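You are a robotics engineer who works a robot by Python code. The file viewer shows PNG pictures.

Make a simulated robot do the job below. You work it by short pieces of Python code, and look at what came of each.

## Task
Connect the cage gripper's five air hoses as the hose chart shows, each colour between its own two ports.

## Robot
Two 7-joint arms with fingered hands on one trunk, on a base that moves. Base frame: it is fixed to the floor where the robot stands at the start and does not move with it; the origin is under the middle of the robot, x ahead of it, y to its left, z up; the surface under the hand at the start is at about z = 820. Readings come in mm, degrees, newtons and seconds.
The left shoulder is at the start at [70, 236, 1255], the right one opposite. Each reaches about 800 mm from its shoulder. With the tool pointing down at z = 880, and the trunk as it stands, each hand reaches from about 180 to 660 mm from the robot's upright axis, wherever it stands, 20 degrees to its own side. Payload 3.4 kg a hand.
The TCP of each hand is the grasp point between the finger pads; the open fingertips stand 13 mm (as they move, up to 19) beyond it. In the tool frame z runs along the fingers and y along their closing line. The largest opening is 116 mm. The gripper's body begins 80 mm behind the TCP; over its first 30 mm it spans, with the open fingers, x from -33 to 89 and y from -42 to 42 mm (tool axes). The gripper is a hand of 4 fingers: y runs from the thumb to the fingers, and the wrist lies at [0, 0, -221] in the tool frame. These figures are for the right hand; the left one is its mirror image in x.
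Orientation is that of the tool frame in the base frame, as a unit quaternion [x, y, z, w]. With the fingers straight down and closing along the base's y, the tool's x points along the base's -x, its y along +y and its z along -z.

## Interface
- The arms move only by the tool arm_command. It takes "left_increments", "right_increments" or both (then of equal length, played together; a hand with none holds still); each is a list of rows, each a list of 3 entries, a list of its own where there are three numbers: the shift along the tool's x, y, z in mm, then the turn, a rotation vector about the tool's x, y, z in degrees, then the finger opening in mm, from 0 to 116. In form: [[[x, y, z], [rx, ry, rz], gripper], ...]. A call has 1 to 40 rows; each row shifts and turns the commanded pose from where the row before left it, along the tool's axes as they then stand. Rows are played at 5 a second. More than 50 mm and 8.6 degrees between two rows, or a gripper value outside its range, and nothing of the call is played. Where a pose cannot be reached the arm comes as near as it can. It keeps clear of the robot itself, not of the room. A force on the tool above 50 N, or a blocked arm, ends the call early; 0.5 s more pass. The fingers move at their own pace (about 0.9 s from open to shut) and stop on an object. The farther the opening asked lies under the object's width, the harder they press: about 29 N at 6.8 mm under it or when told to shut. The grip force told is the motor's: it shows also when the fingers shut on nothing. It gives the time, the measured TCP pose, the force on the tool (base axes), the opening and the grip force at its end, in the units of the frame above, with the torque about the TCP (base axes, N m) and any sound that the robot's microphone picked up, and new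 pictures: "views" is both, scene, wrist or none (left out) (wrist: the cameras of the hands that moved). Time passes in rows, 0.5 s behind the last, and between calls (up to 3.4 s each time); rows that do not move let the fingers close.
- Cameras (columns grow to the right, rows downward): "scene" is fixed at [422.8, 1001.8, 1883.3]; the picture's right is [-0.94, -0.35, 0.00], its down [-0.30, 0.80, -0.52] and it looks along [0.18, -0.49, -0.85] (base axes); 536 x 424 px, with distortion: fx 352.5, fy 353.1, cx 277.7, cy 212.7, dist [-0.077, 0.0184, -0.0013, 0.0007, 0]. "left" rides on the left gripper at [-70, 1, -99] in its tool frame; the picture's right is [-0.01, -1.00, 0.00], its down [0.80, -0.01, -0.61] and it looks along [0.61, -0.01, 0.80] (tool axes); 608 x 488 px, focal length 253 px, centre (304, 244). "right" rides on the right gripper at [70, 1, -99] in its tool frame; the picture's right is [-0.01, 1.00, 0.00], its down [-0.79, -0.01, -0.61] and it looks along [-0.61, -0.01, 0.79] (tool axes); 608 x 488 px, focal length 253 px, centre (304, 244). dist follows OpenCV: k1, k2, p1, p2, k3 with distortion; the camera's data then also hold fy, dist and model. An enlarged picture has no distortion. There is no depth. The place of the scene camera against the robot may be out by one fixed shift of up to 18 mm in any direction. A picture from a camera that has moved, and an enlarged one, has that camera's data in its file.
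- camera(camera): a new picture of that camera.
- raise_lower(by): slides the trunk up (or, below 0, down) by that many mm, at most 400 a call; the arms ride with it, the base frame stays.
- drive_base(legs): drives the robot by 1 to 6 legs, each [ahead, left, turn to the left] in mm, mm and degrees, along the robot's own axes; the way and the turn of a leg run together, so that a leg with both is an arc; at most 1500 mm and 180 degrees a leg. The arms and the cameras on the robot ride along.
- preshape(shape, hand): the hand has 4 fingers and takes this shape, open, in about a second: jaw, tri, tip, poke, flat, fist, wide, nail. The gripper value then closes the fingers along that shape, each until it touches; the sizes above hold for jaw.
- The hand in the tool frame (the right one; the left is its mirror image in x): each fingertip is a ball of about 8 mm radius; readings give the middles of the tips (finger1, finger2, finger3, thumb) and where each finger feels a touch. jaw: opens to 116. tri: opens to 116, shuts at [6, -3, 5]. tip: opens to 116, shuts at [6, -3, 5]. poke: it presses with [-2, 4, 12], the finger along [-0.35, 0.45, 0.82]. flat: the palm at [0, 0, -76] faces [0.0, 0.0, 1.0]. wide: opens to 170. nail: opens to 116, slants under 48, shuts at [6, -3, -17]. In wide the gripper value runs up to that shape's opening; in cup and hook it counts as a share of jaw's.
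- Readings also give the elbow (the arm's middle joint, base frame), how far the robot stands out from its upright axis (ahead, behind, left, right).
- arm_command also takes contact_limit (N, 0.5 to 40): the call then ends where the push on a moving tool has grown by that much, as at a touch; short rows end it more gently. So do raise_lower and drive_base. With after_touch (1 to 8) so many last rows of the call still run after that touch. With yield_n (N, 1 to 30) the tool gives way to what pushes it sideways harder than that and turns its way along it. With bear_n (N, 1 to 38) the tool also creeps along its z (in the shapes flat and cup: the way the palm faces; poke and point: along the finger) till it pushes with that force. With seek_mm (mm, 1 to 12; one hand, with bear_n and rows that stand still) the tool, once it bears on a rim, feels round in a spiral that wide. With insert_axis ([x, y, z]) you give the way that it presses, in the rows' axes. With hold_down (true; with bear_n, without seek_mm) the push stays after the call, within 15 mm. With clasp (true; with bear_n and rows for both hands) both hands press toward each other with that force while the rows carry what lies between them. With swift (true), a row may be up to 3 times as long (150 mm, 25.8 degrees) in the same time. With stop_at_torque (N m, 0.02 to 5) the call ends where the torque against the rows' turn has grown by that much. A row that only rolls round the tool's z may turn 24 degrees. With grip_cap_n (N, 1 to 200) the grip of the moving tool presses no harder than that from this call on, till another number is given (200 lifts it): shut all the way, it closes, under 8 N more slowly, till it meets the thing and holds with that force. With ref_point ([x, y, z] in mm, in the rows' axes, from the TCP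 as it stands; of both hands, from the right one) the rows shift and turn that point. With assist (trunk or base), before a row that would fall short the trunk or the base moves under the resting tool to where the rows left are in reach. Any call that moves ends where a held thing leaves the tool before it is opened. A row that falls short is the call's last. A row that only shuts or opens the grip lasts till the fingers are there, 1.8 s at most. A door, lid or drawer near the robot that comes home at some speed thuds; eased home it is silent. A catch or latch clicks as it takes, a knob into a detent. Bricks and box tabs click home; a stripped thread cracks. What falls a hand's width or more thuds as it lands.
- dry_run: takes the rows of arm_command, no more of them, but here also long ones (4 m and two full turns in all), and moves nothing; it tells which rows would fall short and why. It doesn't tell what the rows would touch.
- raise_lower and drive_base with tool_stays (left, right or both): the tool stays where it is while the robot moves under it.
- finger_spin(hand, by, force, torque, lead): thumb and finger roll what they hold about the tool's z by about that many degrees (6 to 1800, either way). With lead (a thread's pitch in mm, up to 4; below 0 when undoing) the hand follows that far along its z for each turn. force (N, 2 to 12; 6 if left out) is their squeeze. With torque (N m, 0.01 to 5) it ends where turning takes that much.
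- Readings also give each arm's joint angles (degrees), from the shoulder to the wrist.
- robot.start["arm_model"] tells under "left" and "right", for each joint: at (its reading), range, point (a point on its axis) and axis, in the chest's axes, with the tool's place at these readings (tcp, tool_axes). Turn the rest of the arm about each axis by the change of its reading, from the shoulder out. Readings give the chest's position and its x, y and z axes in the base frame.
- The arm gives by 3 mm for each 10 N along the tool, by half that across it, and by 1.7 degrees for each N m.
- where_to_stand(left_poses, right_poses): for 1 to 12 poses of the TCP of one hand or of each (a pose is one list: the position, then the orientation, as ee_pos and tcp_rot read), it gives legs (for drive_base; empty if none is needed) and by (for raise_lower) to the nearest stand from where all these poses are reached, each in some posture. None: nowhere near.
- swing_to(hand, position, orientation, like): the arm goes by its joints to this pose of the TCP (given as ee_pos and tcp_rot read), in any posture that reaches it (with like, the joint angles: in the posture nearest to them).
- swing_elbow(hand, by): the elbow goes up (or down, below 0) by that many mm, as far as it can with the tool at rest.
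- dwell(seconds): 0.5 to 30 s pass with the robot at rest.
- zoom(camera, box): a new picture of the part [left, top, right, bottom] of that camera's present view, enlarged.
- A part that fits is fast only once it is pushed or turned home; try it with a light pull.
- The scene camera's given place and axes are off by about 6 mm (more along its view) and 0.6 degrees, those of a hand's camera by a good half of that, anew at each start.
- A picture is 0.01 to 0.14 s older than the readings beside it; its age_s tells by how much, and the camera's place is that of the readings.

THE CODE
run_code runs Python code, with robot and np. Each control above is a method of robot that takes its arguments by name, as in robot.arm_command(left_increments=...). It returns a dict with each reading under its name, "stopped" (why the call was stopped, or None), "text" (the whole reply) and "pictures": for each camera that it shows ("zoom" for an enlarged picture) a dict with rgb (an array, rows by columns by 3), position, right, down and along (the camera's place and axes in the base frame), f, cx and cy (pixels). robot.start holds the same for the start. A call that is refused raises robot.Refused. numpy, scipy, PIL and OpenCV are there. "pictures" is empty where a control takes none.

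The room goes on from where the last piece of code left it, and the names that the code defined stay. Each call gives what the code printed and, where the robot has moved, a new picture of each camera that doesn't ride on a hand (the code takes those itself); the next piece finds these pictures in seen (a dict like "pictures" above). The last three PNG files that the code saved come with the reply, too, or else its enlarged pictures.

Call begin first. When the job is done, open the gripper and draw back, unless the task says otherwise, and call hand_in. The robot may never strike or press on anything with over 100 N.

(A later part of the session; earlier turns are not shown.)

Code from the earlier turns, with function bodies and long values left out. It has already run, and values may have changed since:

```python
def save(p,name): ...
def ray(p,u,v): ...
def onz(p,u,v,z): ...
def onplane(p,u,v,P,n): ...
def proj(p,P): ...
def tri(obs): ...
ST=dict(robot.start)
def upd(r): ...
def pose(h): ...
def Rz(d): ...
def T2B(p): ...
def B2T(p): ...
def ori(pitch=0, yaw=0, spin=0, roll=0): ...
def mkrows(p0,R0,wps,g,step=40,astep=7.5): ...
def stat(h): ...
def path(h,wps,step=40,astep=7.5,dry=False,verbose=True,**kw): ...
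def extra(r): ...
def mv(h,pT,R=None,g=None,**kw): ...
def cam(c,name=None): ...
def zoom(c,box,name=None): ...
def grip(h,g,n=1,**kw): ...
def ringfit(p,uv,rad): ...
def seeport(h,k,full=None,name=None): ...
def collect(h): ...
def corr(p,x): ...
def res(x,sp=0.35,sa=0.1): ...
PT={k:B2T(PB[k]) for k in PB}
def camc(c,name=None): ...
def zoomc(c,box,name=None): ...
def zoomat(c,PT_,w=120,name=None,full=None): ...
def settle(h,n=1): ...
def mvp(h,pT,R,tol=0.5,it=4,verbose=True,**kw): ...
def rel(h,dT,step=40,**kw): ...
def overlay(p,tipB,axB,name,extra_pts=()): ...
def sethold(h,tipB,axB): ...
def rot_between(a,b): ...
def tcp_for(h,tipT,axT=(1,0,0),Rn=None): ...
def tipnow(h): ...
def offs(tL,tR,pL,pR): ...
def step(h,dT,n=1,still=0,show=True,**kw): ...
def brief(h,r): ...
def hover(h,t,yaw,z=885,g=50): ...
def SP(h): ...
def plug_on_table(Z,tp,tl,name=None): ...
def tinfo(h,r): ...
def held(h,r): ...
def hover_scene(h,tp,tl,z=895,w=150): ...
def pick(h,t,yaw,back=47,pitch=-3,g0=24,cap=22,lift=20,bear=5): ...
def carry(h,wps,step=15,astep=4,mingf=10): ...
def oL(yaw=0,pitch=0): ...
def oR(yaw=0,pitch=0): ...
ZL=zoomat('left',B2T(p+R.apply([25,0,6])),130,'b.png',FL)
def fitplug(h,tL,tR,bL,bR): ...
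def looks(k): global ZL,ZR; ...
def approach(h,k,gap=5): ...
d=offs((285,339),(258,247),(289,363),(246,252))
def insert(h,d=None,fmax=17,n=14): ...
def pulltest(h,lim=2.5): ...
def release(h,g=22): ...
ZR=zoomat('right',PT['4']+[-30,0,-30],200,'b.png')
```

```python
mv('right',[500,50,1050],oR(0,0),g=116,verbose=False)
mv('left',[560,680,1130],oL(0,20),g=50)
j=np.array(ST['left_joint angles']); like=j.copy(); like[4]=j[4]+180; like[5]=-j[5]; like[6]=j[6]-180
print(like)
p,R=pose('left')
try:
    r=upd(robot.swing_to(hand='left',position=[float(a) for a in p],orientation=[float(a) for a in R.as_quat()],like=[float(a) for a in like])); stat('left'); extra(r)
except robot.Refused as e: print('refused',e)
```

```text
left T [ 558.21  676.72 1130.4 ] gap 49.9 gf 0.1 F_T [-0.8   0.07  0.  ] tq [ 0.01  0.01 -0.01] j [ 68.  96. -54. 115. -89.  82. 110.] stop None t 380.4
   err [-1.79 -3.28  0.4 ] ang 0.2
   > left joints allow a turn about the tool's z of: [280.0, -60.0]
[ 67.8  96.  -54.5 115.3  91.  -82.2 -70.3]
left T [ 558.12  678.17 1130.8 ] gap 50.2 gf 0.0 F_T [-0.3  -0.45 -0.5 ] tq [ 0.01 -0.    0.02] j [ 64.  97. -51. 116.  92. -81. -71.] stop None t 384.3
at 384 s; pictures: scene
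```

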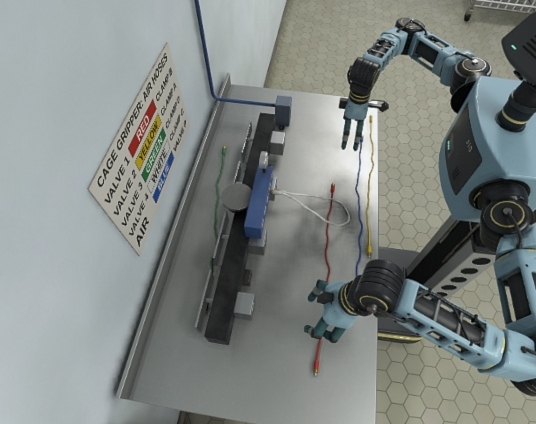

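```python
mv('left',[540,720,1000],oL(60,0),g=50,verbose=False)
Z=hover_scene('left',(316,376),(318,360))
```

```text
[520.28 764.88 827.  ] 87.96967736565034
left T [518.5  728.68 894.8 ] gap 50.2 gf 0.0 F_T [-0.73 -0.56  0.1 ] tq [ 0.02  0.03 -0.01] j [ 42.  85. -64.  95.  84. -69.   8.] stop None t 389.6
   err [-0.44  1.78 -0.2 ] ang 0.13
   > left joints allow a turn about the tool's z of: [180.0, -160.0]
at 390 s; pictures: scene, a.png, b.png
```

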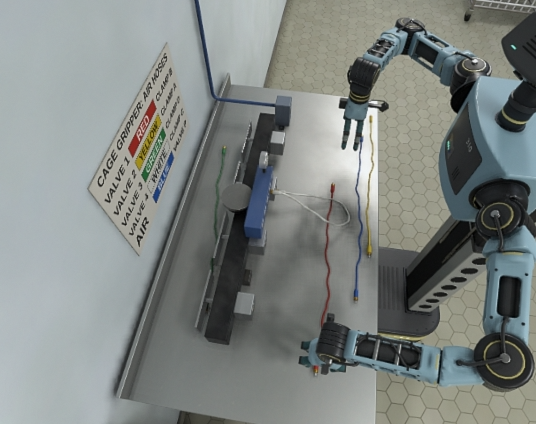

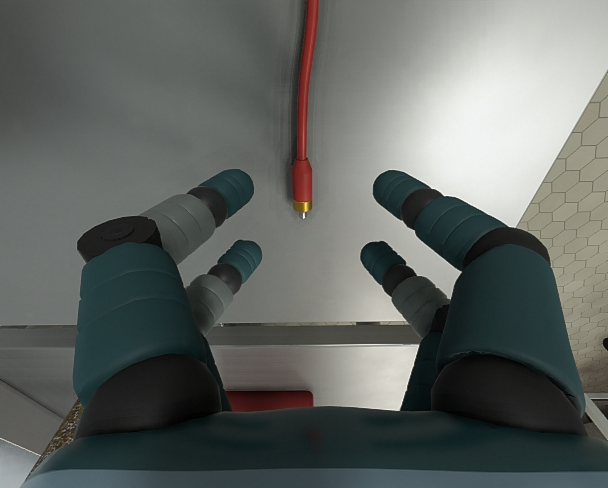

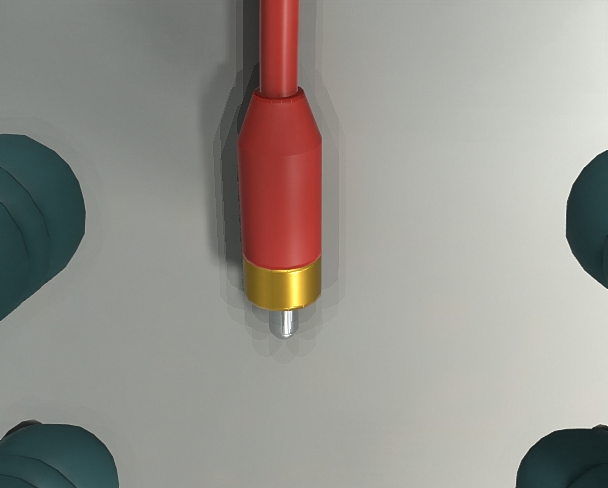

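```python
t,yaw=plug_on_table(Z,(284,336),(278,94))
pick('left',t,yaw)
r=settle('left',2)
if held('left',r) and r['left_grasp_force']>15:
    ok=carry('left',[([560,690,880],oL(70)),([600,620,900],oL(50)),([625,540,900],oL(30)),([640,470,890],oL(12)),([645,410,882],oL(0))])
    settle('left',2)
```

```text
tip [524.05 761.11 827.4 ] len 44.603444221805574 yaw 89.77965171658133
left T [523.9 717.7 847.3] gap 23.3 gf 0.0 F_T [ 0.62 -0.44 -0.5 ] tq [ 0.04 -0.02 -0.02] j [ 42.  79. -70.  89.  85. -62.   7.] stop None t 393.7
   err [0.03 2.88 1.3 ] 0.3 iters 3
[522.85 715.67 839.1 ] F [ 0.17 -0.14 -0.6 ] gf 0.0 [] None
     None [[-19.4, 19.8, 5.6], [19.2, 19.6, 5.0], [19.1, -18.6, 5.3], [-19.4, -20.5, 4.4]] 23.3
[523.13 716.02 834.7 ] F [0.   0.57 2.38] gf 0.0 [] None
     [None, [23.0, 20.7, 14.1], [23.2, -21.6, 13.1], None] [[-19.4, 19.8, 5.6], [19.5, 20.0, 4.2], [19.0, -19.2, 3.5], [-19.4, -20.5, 4.4]] 24.0
[522.83 715.57 835.1 ] F [-0.98  0.23  4.81] gf 22.4 [] None
     [None, [19.2, 5.1, 5.3], [19.9, -9.1, 6.2], None] [[-18.8, 7.3, 5.9], [19.6, 10.2, 3.1], [19.0, -13.0, 5.2], [-19.0, -5.4, 6.2]] 0.1
[522.7  714.99 852.6 ] F [ 0.47 -0.4  -0.43] gf 22.2 [] None
     [None, [18.7, 5.1, 4.6], [18.7, -7.9, 4.6], None] [[-18.8, 7.3, 5.9], [19.6, 10.2, 3.1], [19.0, -13.0, 5.2], [-19.0, -5.4, 6.2]] 0.1
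[561.31 689.14 880.3 ] F [ 0.01  0.51 -0.3 ] gf 22.1 [] None
     [None, [18.7, 4.5, 4.8], [19.3, -8.0, 4.7], None] [[-18.8, 7.3, 5.9], [19.6, 10.2, 3.1], [19.0, -13.0, 5.2], [-19.0, -5.4, 6.2]] 0.1
[598.63 619.48 900.5 ] F [ 0.96 -0.31  0.2 ] gf 22.5 [] None
     [None, [19.0, 4.9, 5.4], [19.1, -8.1, 5.1], None] [[-18.8, 7.3, 5.9], [19.6, 10.2, 3.1], [19.0, -13.0, 5.2], [-19.0, -5.4, 6.2]] 0.1
[625.13 540.91 900.  ] F [-0.36 -0.74 -0.4 ] gf 22.2 [] None
     [None, [19.7, 5.9, 6.1], [18.6, -8.2, 6.4], None] [[-18.8, 7.3, 5.9], [19.6, 10.2, 3.1], [18.9, -11.4, 5.3], [-19.0, -5.4, 6.2]] 0.1
[640.24 469.81 891.1 ] F [ 0.33 -0.38  0.2 ] gf 17.7 [] None
     [None, [19.0, 5.5, 5.6], [19.0, -7.7, 5.7], None] [[-18.8, 7.3, 5.9], [19.6, 10.2, 3.1], [18.9, -11.4, 5.3], [-19.0, -5.4, 6.2]] 0.1
[643.8 409.6 881.3] F [ 0.54 -0.32 -0.1 ] gf 11.7 [] None
     [None, [20.0, 6.5, 6.9], [20.1, -7.9, 7.1], None] [[-19.8, 8.2, 6.2], [19.4, 9.6, 4.6], [19.4, -13.2, 5.0], [-19.0, -5.4, 6.2]] 0.1
at 411 s; pictures: scene
```

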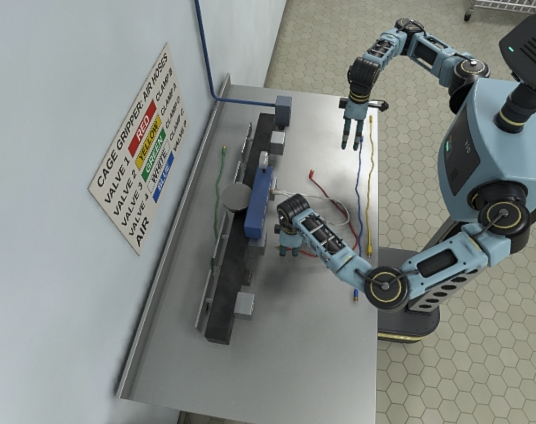

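```python
mv('right',[600,100,1030],oR(50,15),verbose=False)
mv('right',[625,200,1005],oR(72,18))
def planlook(h):
    global ZL,ZR
    p,R=pose(h); s=1 if h=='left' else -1
    ZL=zoomat('left',B2T(p+R.apply([s*(25 if h=='left' else 35),0,6])),130 if h=='left' else 101,'a.png')
    ZR=zoomat('right',B2T(p+R.apply([s*(25 if h=='right' else 35),0,6])),130 if h=='right' else 101,'b.png')
planlook('left'); print(ST['left_grasp_force'])
```

```text
right T [ 623.08  199.74 1003.5 ] gap 116.4 gf 0.0 F_T [-0.52  0.42 -0.1 ] tq [0.03 0.03 0.01] j [ 74.  34. -77.  99.  80. -78. -99.] stop None t 414.6
   err [-1.92 -0.26 -1.5 ] ang 0.39
   > left_touch: [-, [18.2, 6.5, 7.4], [18.2, -8.1, 6.9], -]
   > right joints allow a turn about the tool's z of: [290.0, -70.0]
5.6
at 415 s; pictures: scene, a.png, b.png
```

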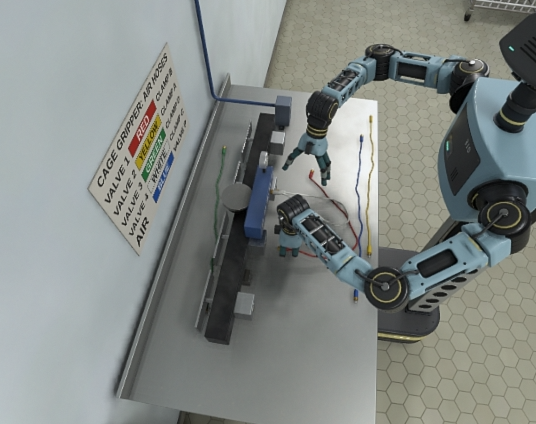

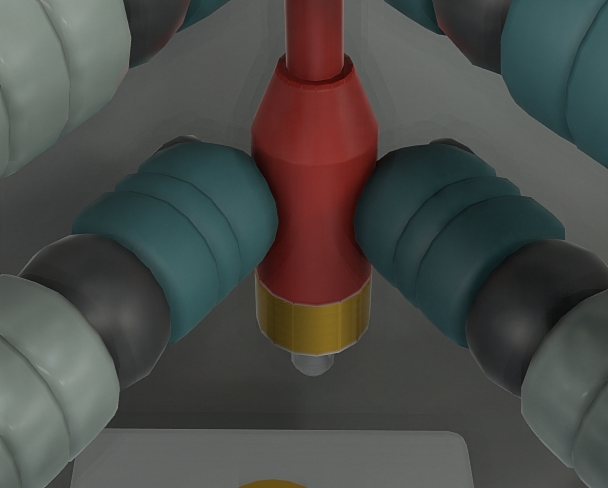

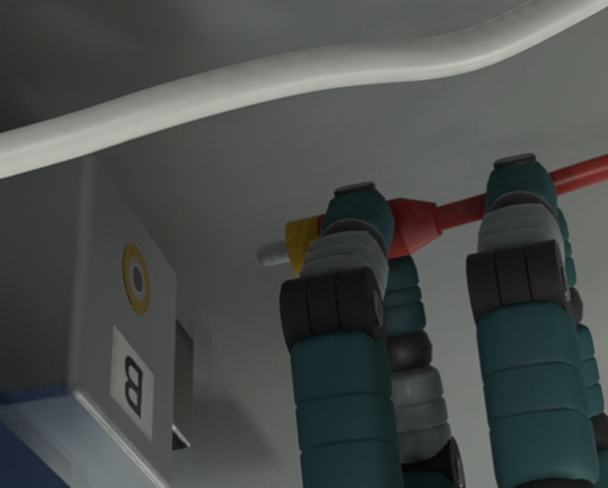

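```python
fitplug('left',(313,372),(258,255),(315,68),(439,218))
approach('left','B'); print(ST['left_grasp_force'],ST.get('left_touch'))
```

```text
tip [690.26 411.81 873.13] [0.02, 0.02] tail [644.78 410.59 872.6 ] [0.09, 0.09] ax [1.   0.03 0.01] len 45.5006712264717
hold (array([47.7 , -1.74,  7.29]), array([ 1.  , -0.03, -0.01]))
left T [668.99 406.4  882.9 ] gap 0.1 gf 5.0 F_T [-0.38 -0.33  0.3 ] tq [0.03 0.   0.02] j [ 63.  28. -75.  72.  67. -85. -50.] stop None t 417.8
   err [ 1.64 -0.47 -0.18] 0.33 iters 2
(array([716.63, 407.  , 875.07]), array([ 1.,  0., -0.]))
5.0 [None, [18.5, 5.0, 7.0], [19.3, -8.2, 7.2], None]
at 418 s; pictures: scene, a.png, b.png
```

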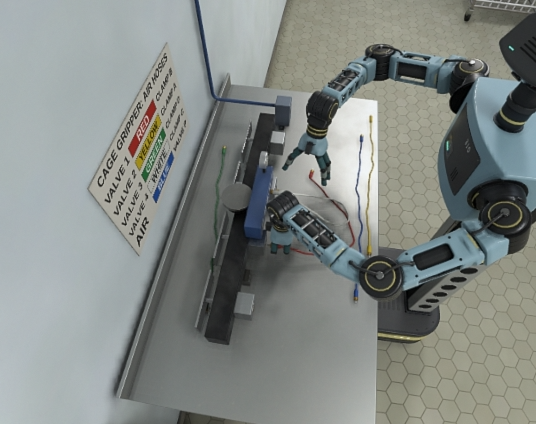

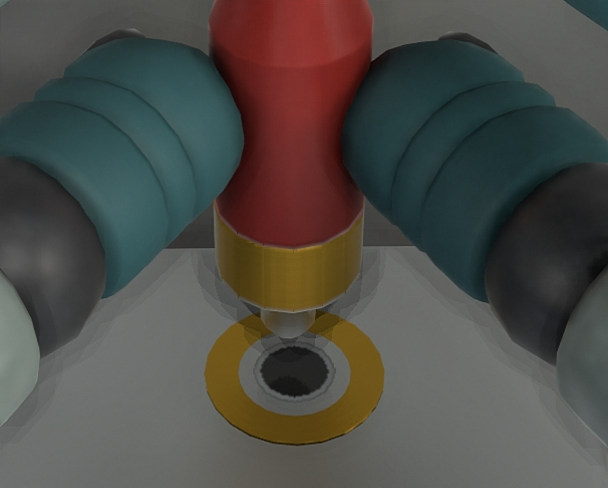

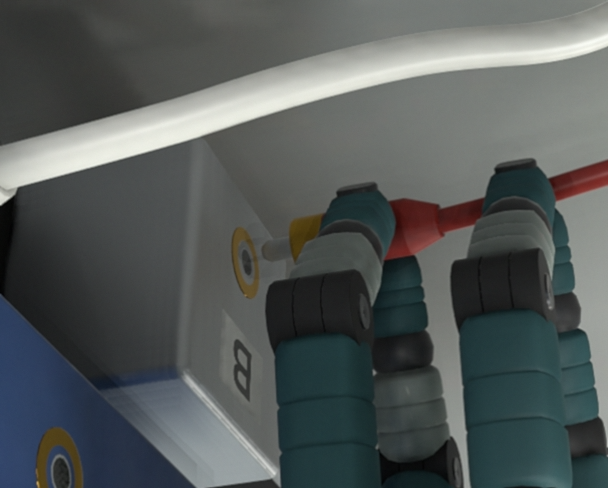

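```python
d=offs((288,334),(262,251),(294,371),(246,262))
ok=insert('left',d)
looks('B')
```

```text
tip [715.58 405.91 875.8 ] [0.01, 0.01] port [719.74 406.58 877.37] [0.39, 0.39] port-tip [4.16 0.66 1.58]
[671.72 406.73 883.4 ] F [-0.17  0.21 -0.07] gf 5.2 [] None
[673.91 405.95 882.5 ] F [-0.01  0.02 -0.33] gf 4.7 [] None
[674.81 405.86 885.2 ] F [-1.91  0.23  0.33] gf 5.1 [] None
[676.33 405.33 882.7 ] F [-3.26 -0.24  0.07] gf 5.3 [] None
[676.91 407.56 883.9 ] F [-5.36 -0.34  0.37] gf 4.6 [] None
[678.28 407.26 883.3 ] F [-7.04  0.41  0.21] gf 5.3 [] None
[679.92 406.29 884.2 ] F [-9.61  0.07  0.3 ] gf 4.5 [] None
[682.69 405.39 882.7 ] F [-10.1    0.     0.94] gf 4.8 ['heard: snap'] None
SNAP after 14.489517661831542
at 426 s; pictures: scene, a.png, b.png
```

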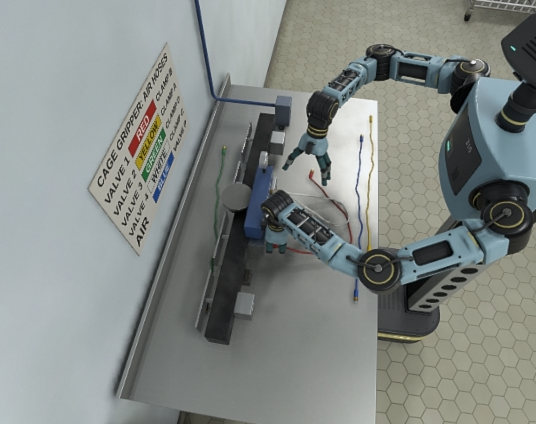

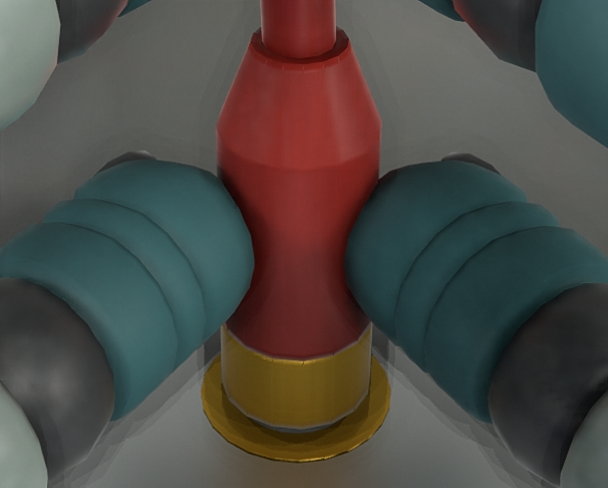

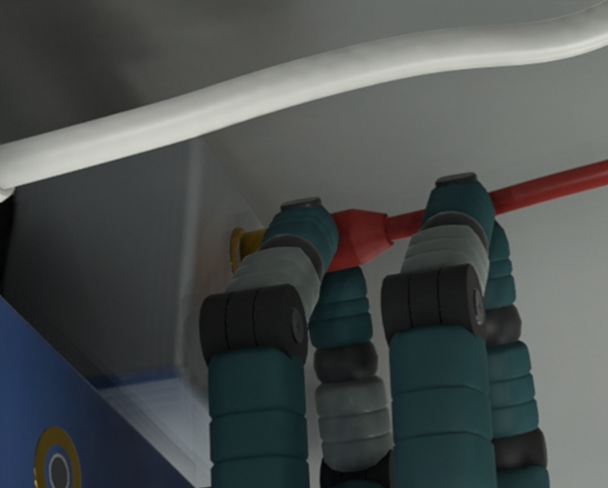

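```python
r=step('left',[1.2,0,0],2,2,show=False); tinfo('left',r)
ZL=zoomat('left',PT['B']+[-16,0,0],101,'a.png')
if pulltest('left'): release('left')
ZR=zoomat('right',PT['B']+[-16,0,0],101,'b.png')
mv('left',[600,600,1050],oL(0,0),g=50,verbose=False)
mv('right',[560,0,1050],oR(0,0),g=50,verbose=False)
zoom('scene',[260,130,400,300],'c.png')
```

```text
[682.55 408.08 884.7 ] F [-9.3   0.59  0.6 ] gf 4.9 [] None
     [None, [18.5, 5.1, 6.9], [18.8, -7.8, 6.7], None] [[-19.8, 8.2, 6.2], [18.8, 10.2, 4.1], [19.4, -13.2, 5.0], [-18.8, -6.1, 5.0]] 0.1
[682.45 408.1  884.8 ] F [-8.29 -0.05  0.47] gf 4.6 [] None
[682.26 408.14 885.  ] F [-4.94 -0.1   0.58] gf 5.4 [] None
[681.84 405.26 885.6 ] F [-0.64  0.82 -0.44] gf 4.7 [] None
[681.74 405.28 885.6 ] F [ 1.53  0.85 -0.3 ] gf 4.8 [] None
[680.98 405.55 884.  ] F [ 5.29  0.85 -0.24] gf 4.6 [] None
[681.02 405.75 883.8 ] F [4.   0.78 0.26] gf 5.0 [] None
pull test True
[680.09 404.72 885.7 ] F [ 1.08 -0.02  0.17] gf 0.1 [] None
     None [[-19.2, 18.6, 5.0], [18.8, 19.8, 3.5], [19.2, -18.3, 4.7], [-19.4, -19.3, 4.9]] 23.0
[680.5  404.73 909.1 ] F [0.12 0.08 0.4 ] gf 0.0 [] None
[639.98 405.21 948.3 ] F [ 0.56 -0.73 -1.1 ] gf 0.1 [] None
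at 441 s; pictures: scene, a.png, b.png, c.png
```

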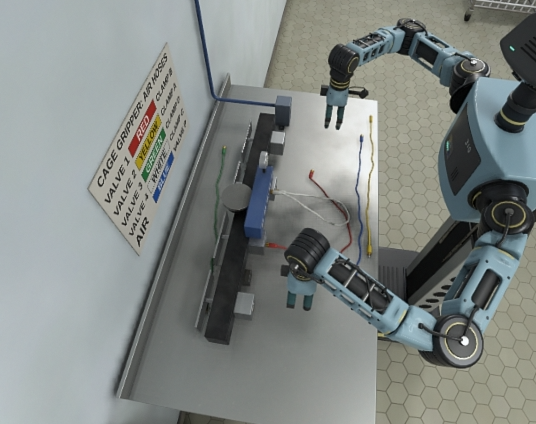

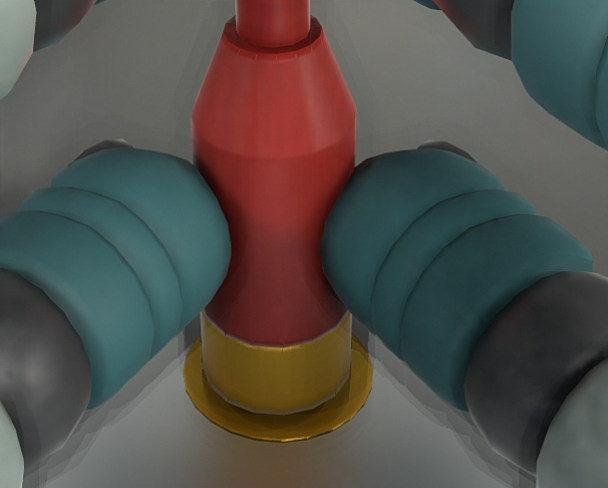

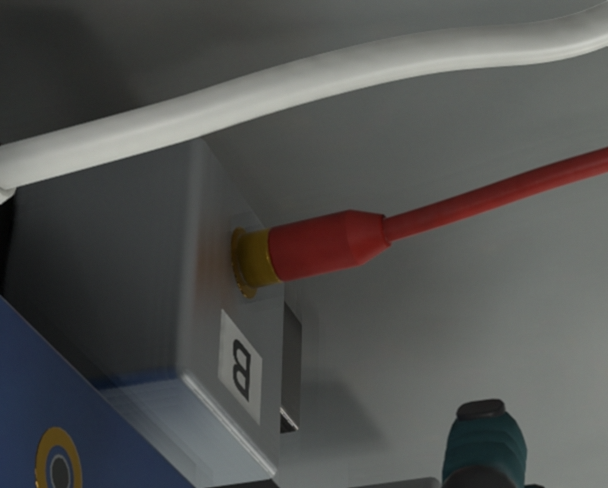

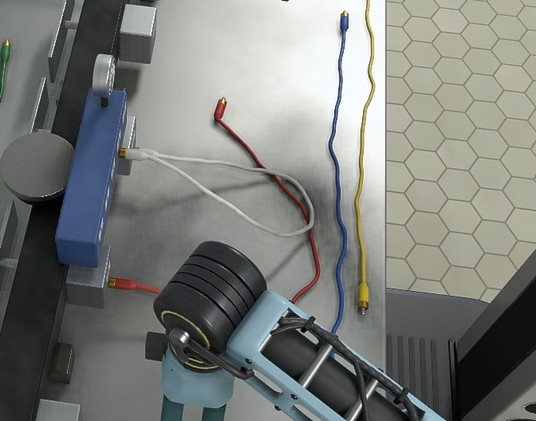

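```python
mv('right',[600,50,1000],oR(-80,0),g=50,verbose=False)
Z=hover_scene('right',(312.5,169.5),(310.5,178.5),z=905,w=170)
```

```text
[599.84  47.02 827.  ] -94.47771968366854
right T [603.33  84.72 904.4 ] gap 49.5 gf 0.0 F_T [-0.77 -0.24  0.9 ] tq [ 0.   -0.04  0.  ] j [ 64.  41. -80.  97.  70. -85.  60.] stop None t 445.3
   err [ 0.52 -0.19 -0.6 ] ang 0.21
   > right joints allow a turn about the tool's z of: [140.0, -230.0]
at 446 s; pictures: scene, a.png, b.png
```

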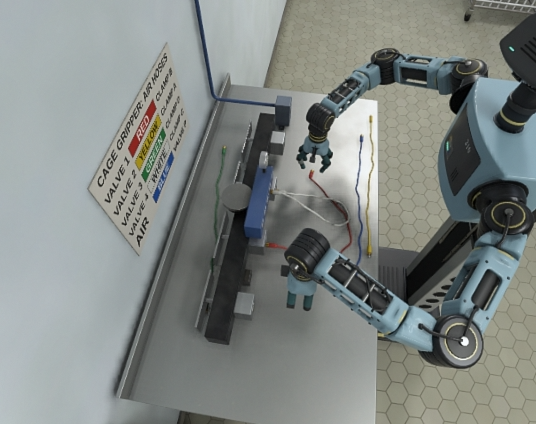

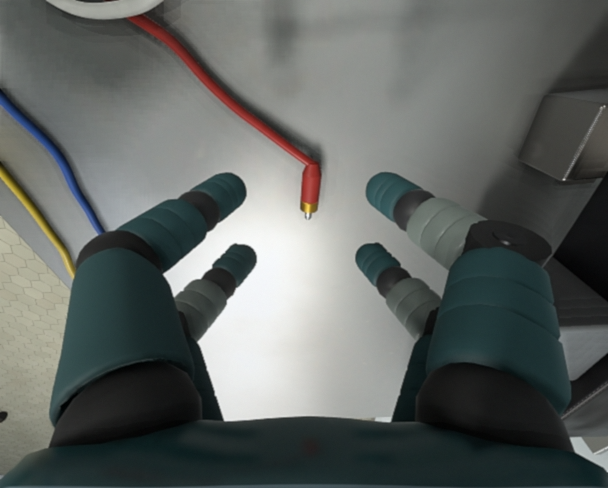

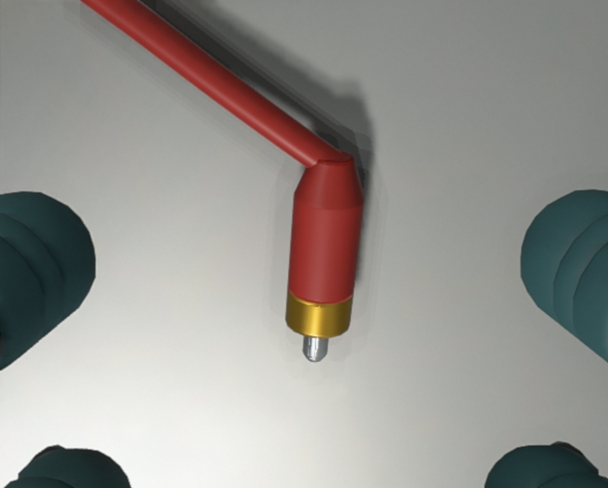

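```python
t,yaw=plug_on_table(Z,(315,359),(334,155),'c.png')
pick('right',t,yaw,pitch=-6,g0=23)
FR=camc('right','a.png')
```

```text
tip [601.53  42.25 827.4 ] len 45.5212655081734 yaw -99.00817568333915
right T [609.12  88.78 846.3 ] gap 22.1 gf 0.1 F_T [-0.06  0.22 -0.9 ] tq [ 0.03 -0.02 -0.02] j [ 58.  40. -81.  90.  68. -73.  60.] stop None t 448.0
   err [0.26 0.35 0.3 ] 0.34 iters 1
[608.46  90.46 837.2 ] F [ 0.13  0.59 -0.4 ] gf 0.1 [] None
     None [[18.5, 19.2, 4.7], [-18.3, 18.8, 4.8], [-19.4, -20.3, 4.4], [18.6, -18.5, 5.3]] 22.1
[606.7   89.92 836.  ] F [-0.64 -0.48  4.18] gf 0.0 [] None
     [None, [-23.7, 20.8, 14.7], [-22.2, -21.7, 14.2], None] [[18.5, 19.2, 4.7], [-18.3, 18.8, 4.8], [-18.9, -19.3, 5.4], [18.6, -18.5, 5.3]] 22.6
[608.74  89.89 836.3 ] F [-0.43  0.5   4.69] gf 21.6 [] None
     [None, [-18.7, 6.7, 6.3], [-19.3, -6.7, 6.1], None] [[18.9, 5.5, 3.3], [-18.4, 10.5, 4.0], [-19.1, -12.1, 3.8], [19.1, -5.2, 2.7]] 2.3
[608.48  89.13 853.2 ] F [-0.55 -0.04 -0.51] gf 22.4 [] None
     [None, [-19.2, 5.8, 6.6], [-19.8, -7.1, 6.4], None] [[18.9, 5.5, 3.3], [-18.4, 10.5, 4.0], [-19.1, -12.1, 3.8], [19.1, -5.2, 2.7]] 2.3
at 455 s; pictures: scene, c.png, a.png
```

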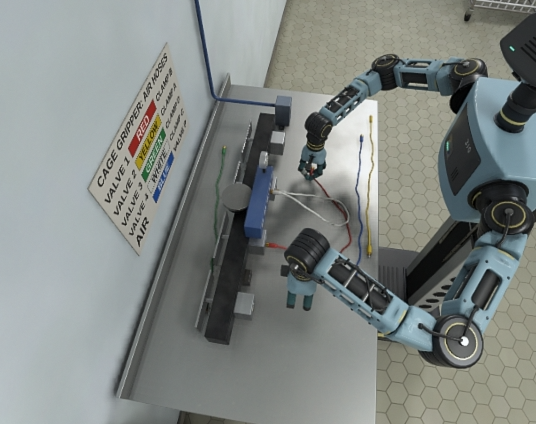

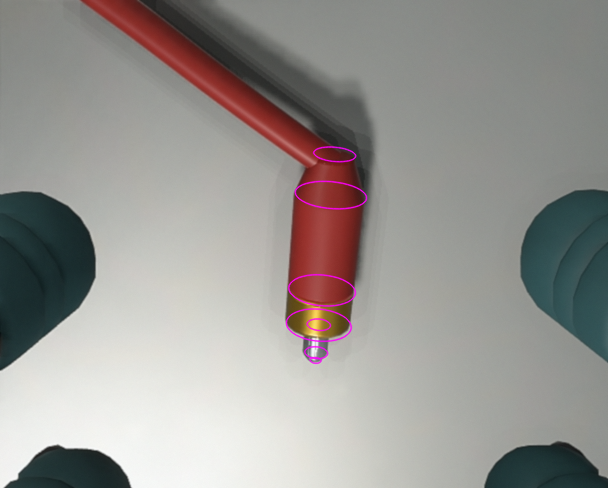

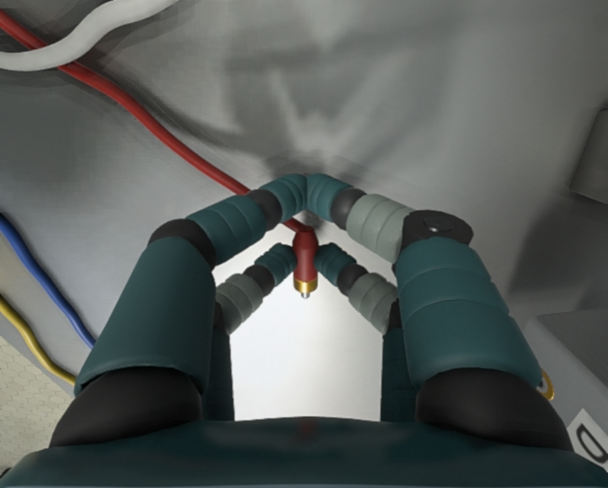

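```python
ok=carry('right',[([560,50,870],oR(-95,-6)),([490,20,880],oR(-100,-6)),([430,30,900],oR(-105,-6)),([410,70,970],oR(-105,-6))])
zoom('scene',[260,130,400,300],'c.png')
FR=camc('right','a.png')
```

```text
[560.02  50.49 870.7 ] F [ 0.12  0.08 -0.1 ] gf 22.0 [] None
     [None, [-19.3, 5.9, 5.9], [-18.7, -7.0, 6.5], None] [[18.9, 5.5, 3.3], [-18.4, 10.5, 4.0], [-19.1, -12.1, 3.8], [19.1, -5.2, 2.7]] 2.3
[490.4   19.51 879.9 ] F [ 0.38 -0.59 -0.5 ] gf 22.2 [] None
     [None, [-19.2, 6.2, 6.1], [-18.7, -7.1, 6.2], None] [[18.9, 5.5, 3.3], [-18.4, 10.5, 4.0], [-19.1, -12.1, 3.8], [19.1, -5.2, 2.7]] 2.3
[428.47  30.24 899.6 ] F [0.11 0.49 0.  ] gf 22.2 [] None
     [None, [-19.9, 6.6, 5.9], [-19.5, -7.1, 6.2], None] [[18.9, 5.5, 3.3], [-18.4, 10.5, 4.0], [-19.1, -12.1, 3.8], [19.1, -5.2, 2.7]] 2.7
[420.12  53.63 939.3 ] F [ 0.45 -0.3  -0.4 ] gf 21.7 [] None
     [None, [-18.9, 6.3, 5.7], [-19.0, -6.1, 6.3], None] [[18.9, 5.5, 3.3], [-18.4, 10.5, 4.0], [-19.1, -10.4, 4.4], [19.1, -5.2, 2.7]] 2.7
   > right_touch: [-, [-18.9, 6.3, 5.7], [-19.0, -6.1, 6.3], -]
   > right hand out of reach, approached as far as the arm can: row 4 (row 4: joint 4 at its end (1 is at the shoulder); short by 8.0 mm and 0.0 degrees)
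   > right joints allow a turn about the tool's z of: [80.0, -260.0]
at 461 s; pictures: scene, c.png, a.png
```

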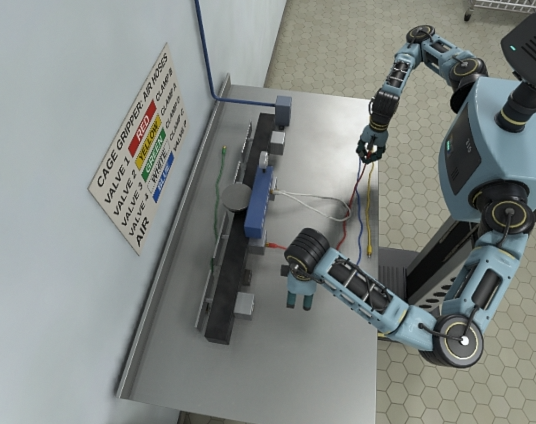

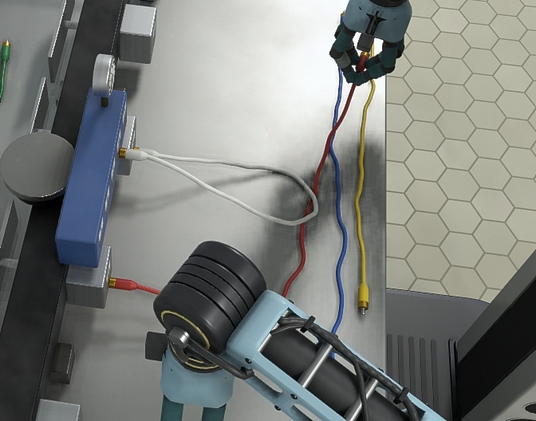

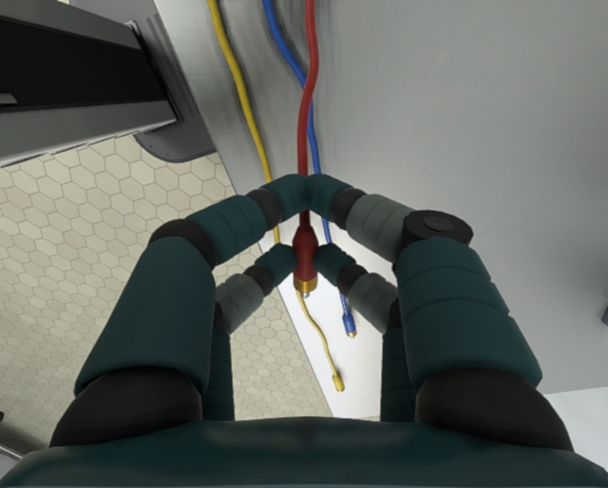

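```python
ok=carry('right',[([425,130,940],oR(-85,-3)),([435,200,975],oR(-70,0))])
zoom('scene',[260,130,400,300],'c.png')
mv('left',[560,520,1000],oL(-110,15),g=116,verbose=False)
FL=camc('left','a.png')
```

```text
[426.72 132.41 942.5 ] F [-0.07  0.63 -0.2 ] gf 22.5 [] None
     [None, [-19.0, 6.1, 5.1], [-19.3, -7.4, 5.7], None] [[18.9, 5.5, 3.3], [-18.4, 10.5, 4.0], [-19.1, -10.4, 4.4], [19.1, -5.2, 2.7]] 2.7
[434.67 199.45 975.7 ] F [-0.28 -0.35  0.5 ] gf 21.7 [] None
     [None, [-19.1, 6.2, 5.8], [-18.6, -6.8, 6.4], None] [[18.9, 5.5, 3.3], [-19.0, 9.2, 3.8], [-19.1, -10.4, 4.4], [19.1, -5.2, 2.7]] 2.4
at 468 s; pictures: scene, c.png, a.png
```

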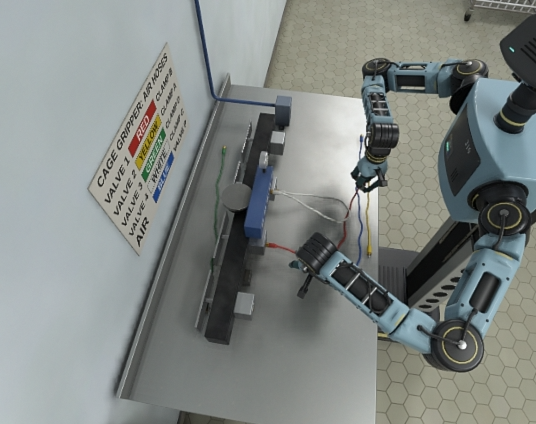

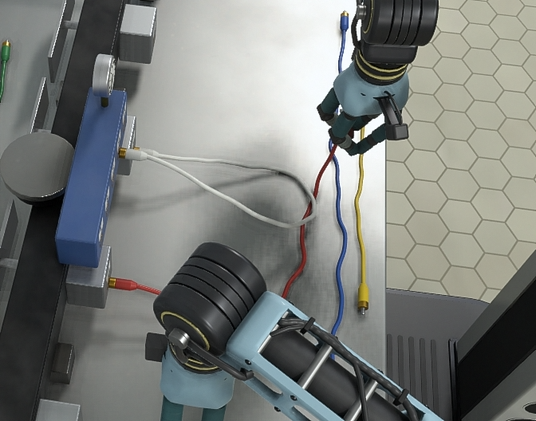

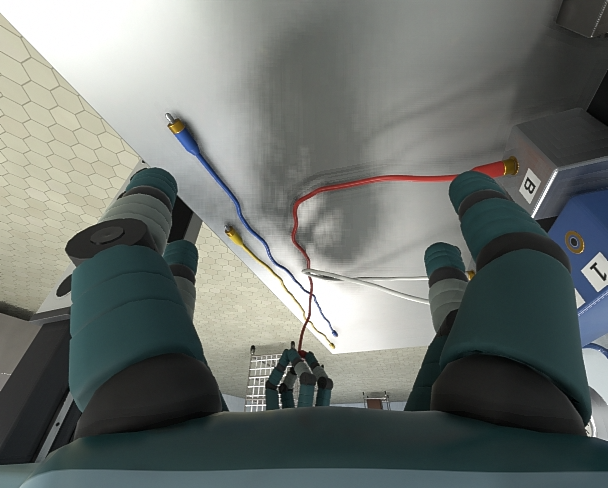

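```python
mv('left',[600,600,1020],oL(-110,20),g=116,verbose=False)
ok=carry('right',[([425,250,1030],oR(-60,0)),([425,310,1080],oR(-45,0))])
zoom('scene',[260,130,400,300],'c.png')
FL=camc('left','a.png')
```

```text
[ 424.73  250.5  1029.4 ] F [-0.34 -0.13 -0.3 ] gf 5.4 [] None
     [None, [-19.3, 6.4, 6.9], [-19.4, -7.9, 6.7], None] [[18.8, 5.7, 4.0], [-18.5, 11.3, 3.7], [-19.3, -12.2, 4.9], [18.1, -5.9, 4.1]] 2.2
NOT HELD / STOP / WEAK
at 471 s; pictures: scene, c.png, a.png
```

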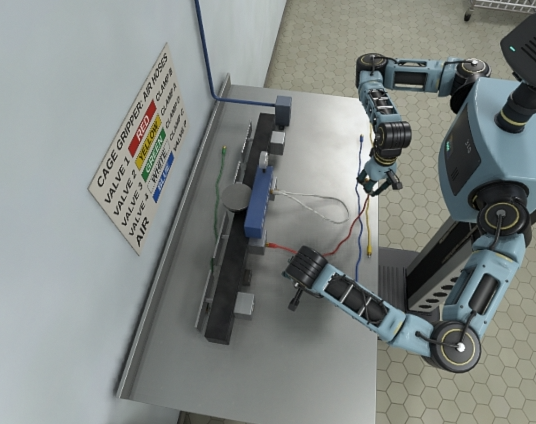

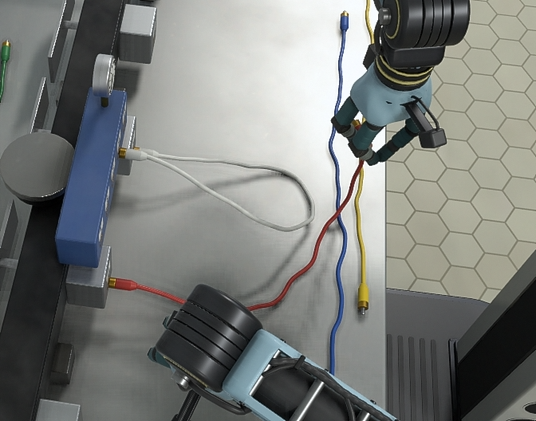

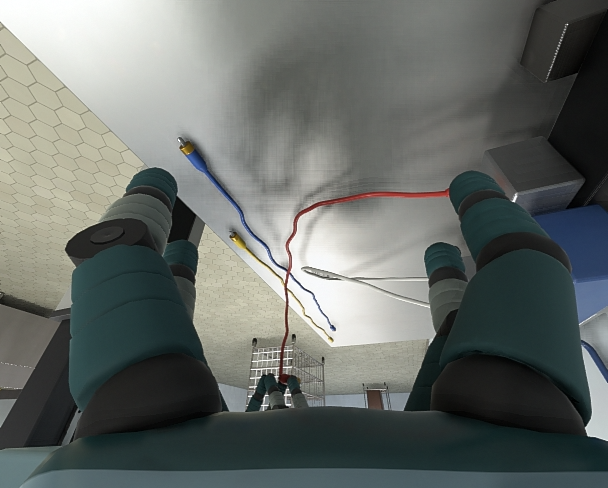

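```python
ok=carry('right',[([450,320,1005],oR(-40,0)),([510,370,985],oR(-20,0)),([570,391,970],oR(0,0))],mingf=3,step=12,astep=3)
if ok:
    r=upd(robot.drive_base(legs=[[20,150,0]],tool_stays='both')); print(r['robot x, y, heading'],r['stopped']); tinfo('right',r); stat('left')
    ok=held('right',r) and carry('right',[([650,391.5,963],oR(0,0))],mingf=3,step=12)
    settle('right',2)
    mv('left',[610,590,975],oL(-68,28))
    planlook('right')
```

```text
[ 449.98  321.37 1005.  ] F [ 1.18  0.26 -0.1 ] gf 5.6 [] None
     [None, [-19.0, 5.2, 7.0], [-19.2, -6.6, 7.1], None] [[18.8, 5.7, 4.0], [-18.5, 11.3, 3.7], [-19.3, -12.2, 4.9], [18.1, -5.9, 4.1]] 2.2
[509.13 368.33 985.6 ] F [ 0.27 -0.16 -0.3 ] gf 5.8 [] None
     [None, [-18.9, 6.0, 7.3], [-18.3, -7.2, 6.9], None] [[18.8, 5.7, 4.0], [-18.5, 11.3, 3.7], [-19.3, -12.2, 4.9], [18.1, -5.9, 4.1]] 2.2
[570.05 391.68 970.2 ] F [ 0.91  0.42 -0.1 ] gf 5.6 [] None
     [None, [-19.3, 6.5, 6.7], [-19.0, -6.9, 6.4], None] [[18.8, 5.7, 4.0], [-18.5, 11.3, 3.7], [-19.3, -12.2, 4.9], [18.1, -5.9, 4.1]] 2.2
[62.3, 413.0, 12.9] None
[571.78 388.34 971.  ] F [ 0.1  -0.94 -0.4 ] gf 5.4 [] None
     [None, [-19.0, 5.0, 6.7], [-19.2, -5.8, 7.4], None] [[18.8, 5.7, 4.0], [-18.5, 11.3, 3.7], [-19.3, -12.2, 4.9], [18.1, -5.9, 4.1]] 1.8
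left T [ 576.33  549.01 1009.  ] gap 114.7 gf 0.1 F_T [-0.29  0.06  0.2 ] tq [-0.02  0.01  0.  ] j [  57.   50.  -57.  109.   86.  -94. -148.] stop None t 480.6
[649.51 392.   963.2 ] F [-0.18 -0.37  0.5 ] gf 5.0 [] None
     [None, [-19.0, 6.4, 6.6], [-18.6, -5.6, 8.2], None] [[18.8, 5.7, 4.0], [-18.5, 11.3, 3.7], [-19.3, -12.2, 4.9], [18.1, -5.9, 4.1]] 1.9
left T [609.83 590.36 975.2 ] gap 114.7 gf 0.1 F_T [ 0.62 -0.44 -0.9 ] tq [ 0.04  0.02 -0.03] j [  42.   63.  -50.  112.   84.  -68. -120.] stop None t 484.7
   err [-0.17  0.36  0.2 ] ang 0.05
   > right_touch: [-, [-19.3, 5.5, 7.0], [-19.6, -5.5, 7.8], -]
   > left joints allow a turn about the tool's z of: [50.0, -290.0]
at 485 s; pictures: scene, a.png, b.png
```

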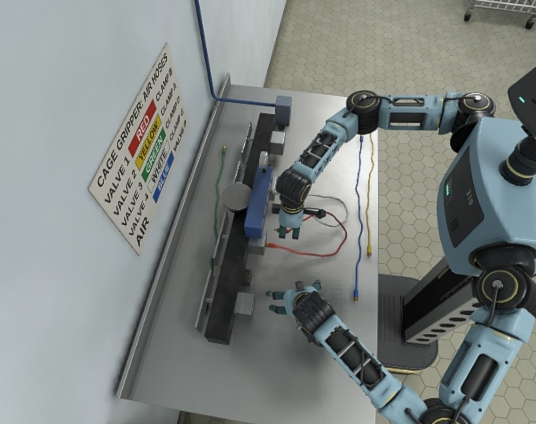

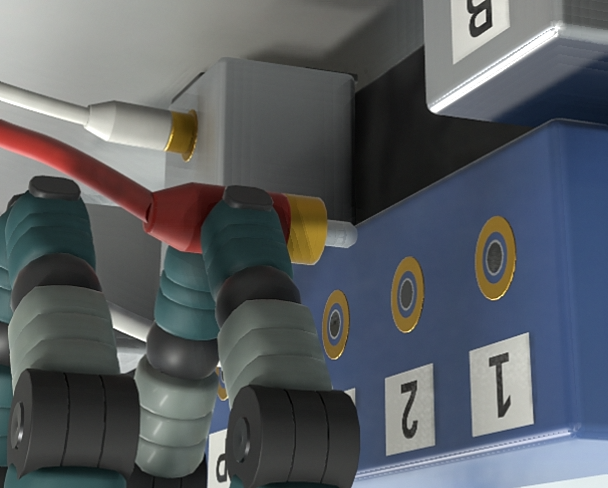

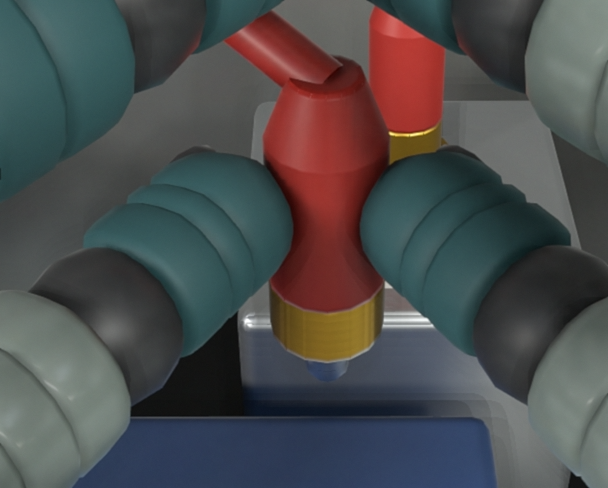

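```python
fitplug('right',(357,236),(327,377),(148,213),(326,78))
approach('right','1'); print(ST['right_grasp_force'],ST.get('right_touch'))
```

```text
tip [696.41 393.91 955.15] [1.26, 1.26] tail [651.18 393.92 954.81] [1.4, 1.4] ax [ 1.   -0.    0.01] len 45.23176546355321
hold (array([-46.94,   2.16,   7.93]), array([-1.  ,  0.  , -0.01]))
right T [677.66 388.77 963.5 ] gap 0.0 gf 22.3 F_T [-1.12  0.04  0.4 ] tq [-0.01 -0.02 -0.01] j [ 79.   8. -87.  64.  80. -87. -33.] stop None t 489.1
   err [-0.42 -0.66 -0.18] 0.54 iters 2
(array([724.48, 390.97, 954.87]), array([ 1.  ,  0.  , -0.01]))
22.3 [None, [-19.3, 5.5, 7.0], [-19.6, -5.5, 7.8], None]
at 489 s; pictures: scene, a.png, b.png
```

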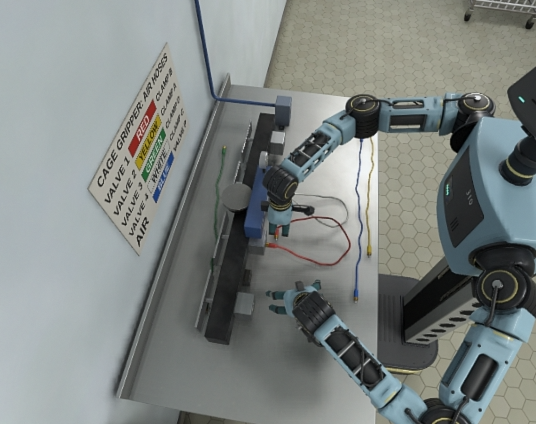

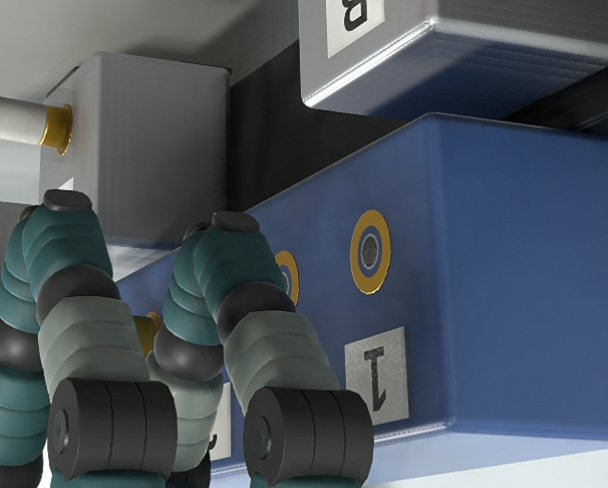

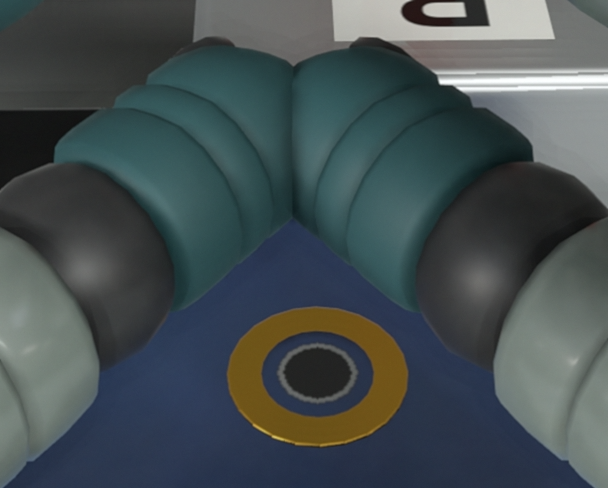

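```python
step('right',[-50,0,10],3,0,show=False)
mv('right',[610,345,975],oR(0,0),g=70,verbose=False); settle('right',2)
FR=camc('right','a.png')
FL=camc('left','b.png')
zoom('scene',[250,180,370,290],'c.png')
```

```text
at 492 s; pictures: scene, a.png, b.png, c.png
```

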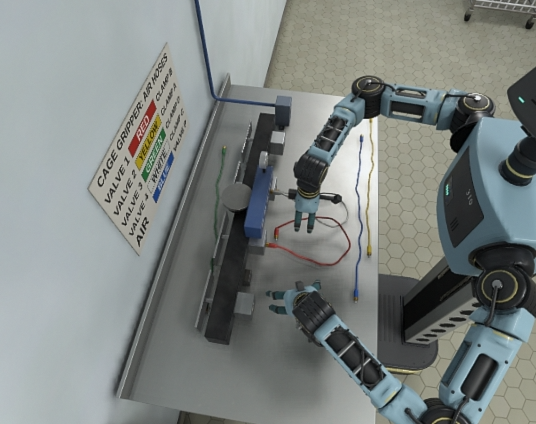

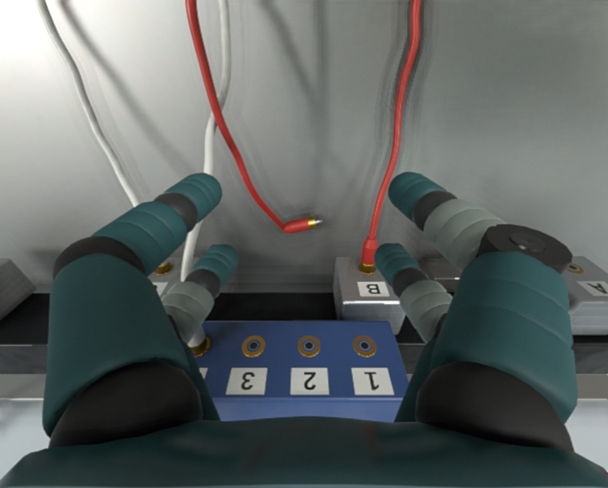

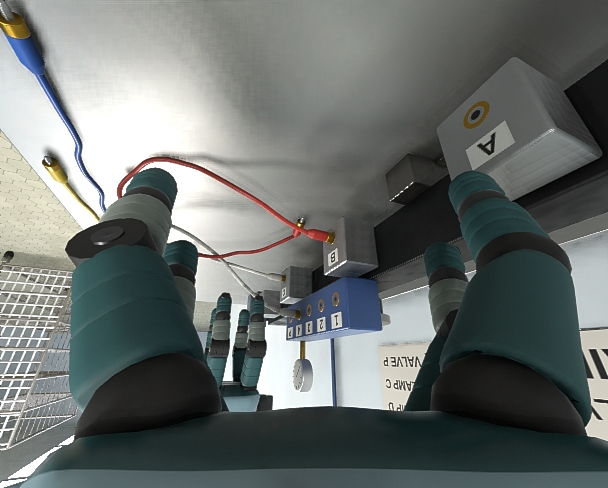

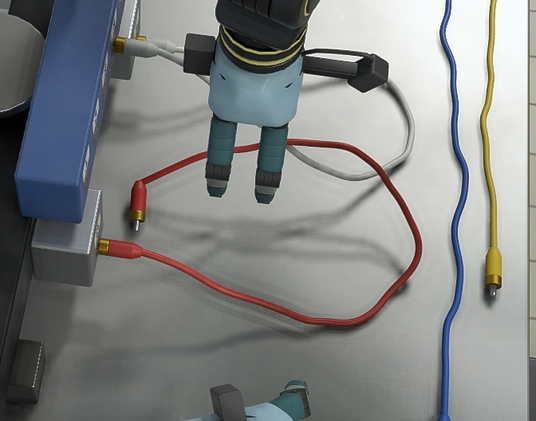

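```python
ZR=zoomc('right',[230,160,360,264],'a.png')
ZL=zoomc('left',[240,190,341,271],'b.png')
```

```text
at 492 s; pictures: a.png, b.png
```

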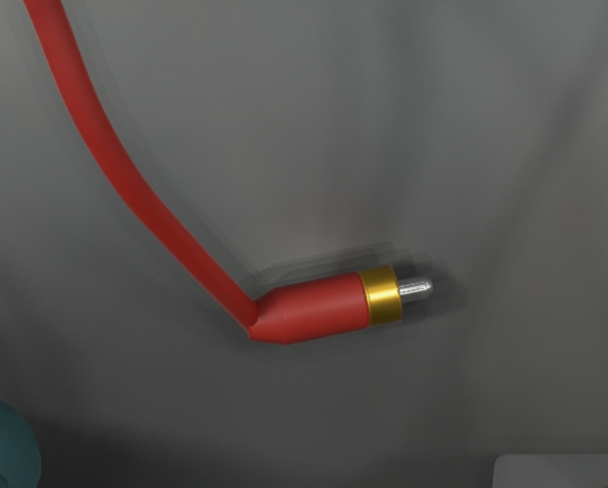

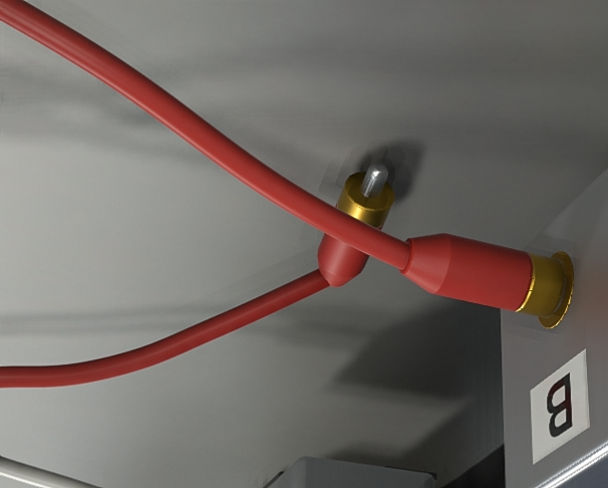

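```python
for nm,o in (('tip',[(ZR,432,288),(ZL,380,170)]),('tail',[(ZR,249,326),(ZL,337,277)])):
    X,e=tri(o); print(nm,B2T(X),e)
def curve3d(pA,ptsA,pB,ptsB):
    ptsB=np.array(ptsB,float); dense=np.vstack([np.linspace(ptsB[i],ptsB[i+1],30) for i in range(len(ptsB)-1)])
    for q in ptsA:
        best=min((tri([(pA,*q),(pB,*b)]) for b in dense),key=lambda z:z[1][0])
        print(q,B2T(best[0]),best[1])
curve3d(FR,[(262,204),(243,170),(222,128),(206,75),(192,15)],FL,[(296,236),(265,249),(245,253),(220,255),(197,254)])
print('white'); curve3d(FR,[(188,270),(207,170),(213,120),(224,50)],FL,[(275,309),(250,290),(228,267),(200,243),(175,227)])
```

```text
tip [693.78 364.56 826.76] [0.58, 0.58]
tail [698.09 321.37 836.96] [0.27, 0.27]
(262, 204) [655.14 305.81 859.64] [0.02, 0.02]
(243, 170) [618.52 296.24 871.71] [0.07, 0.07]
(222, 128) [586.4  287.25 876.55] [0.14, 0.14]
(206, 75) [554.87 284.47 879.67] [0.12, 0.12]
(192, 15) [538.28 284.07 881.12] [10.83, 10.83]
white
(188, 270) [664.35 264.09 938.16] [0.34, 0.34]
(207, 170) [607.39 279.3  901.05] [0.01, 0.01]
(213, 120) [579.85 283.85 881.8 ] [0.24, 0.24]
(224, 50) [542.47 293.27 860.88] [0.05, 0.05]
at 492 s; pictures: none, as the robot has not moved
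```

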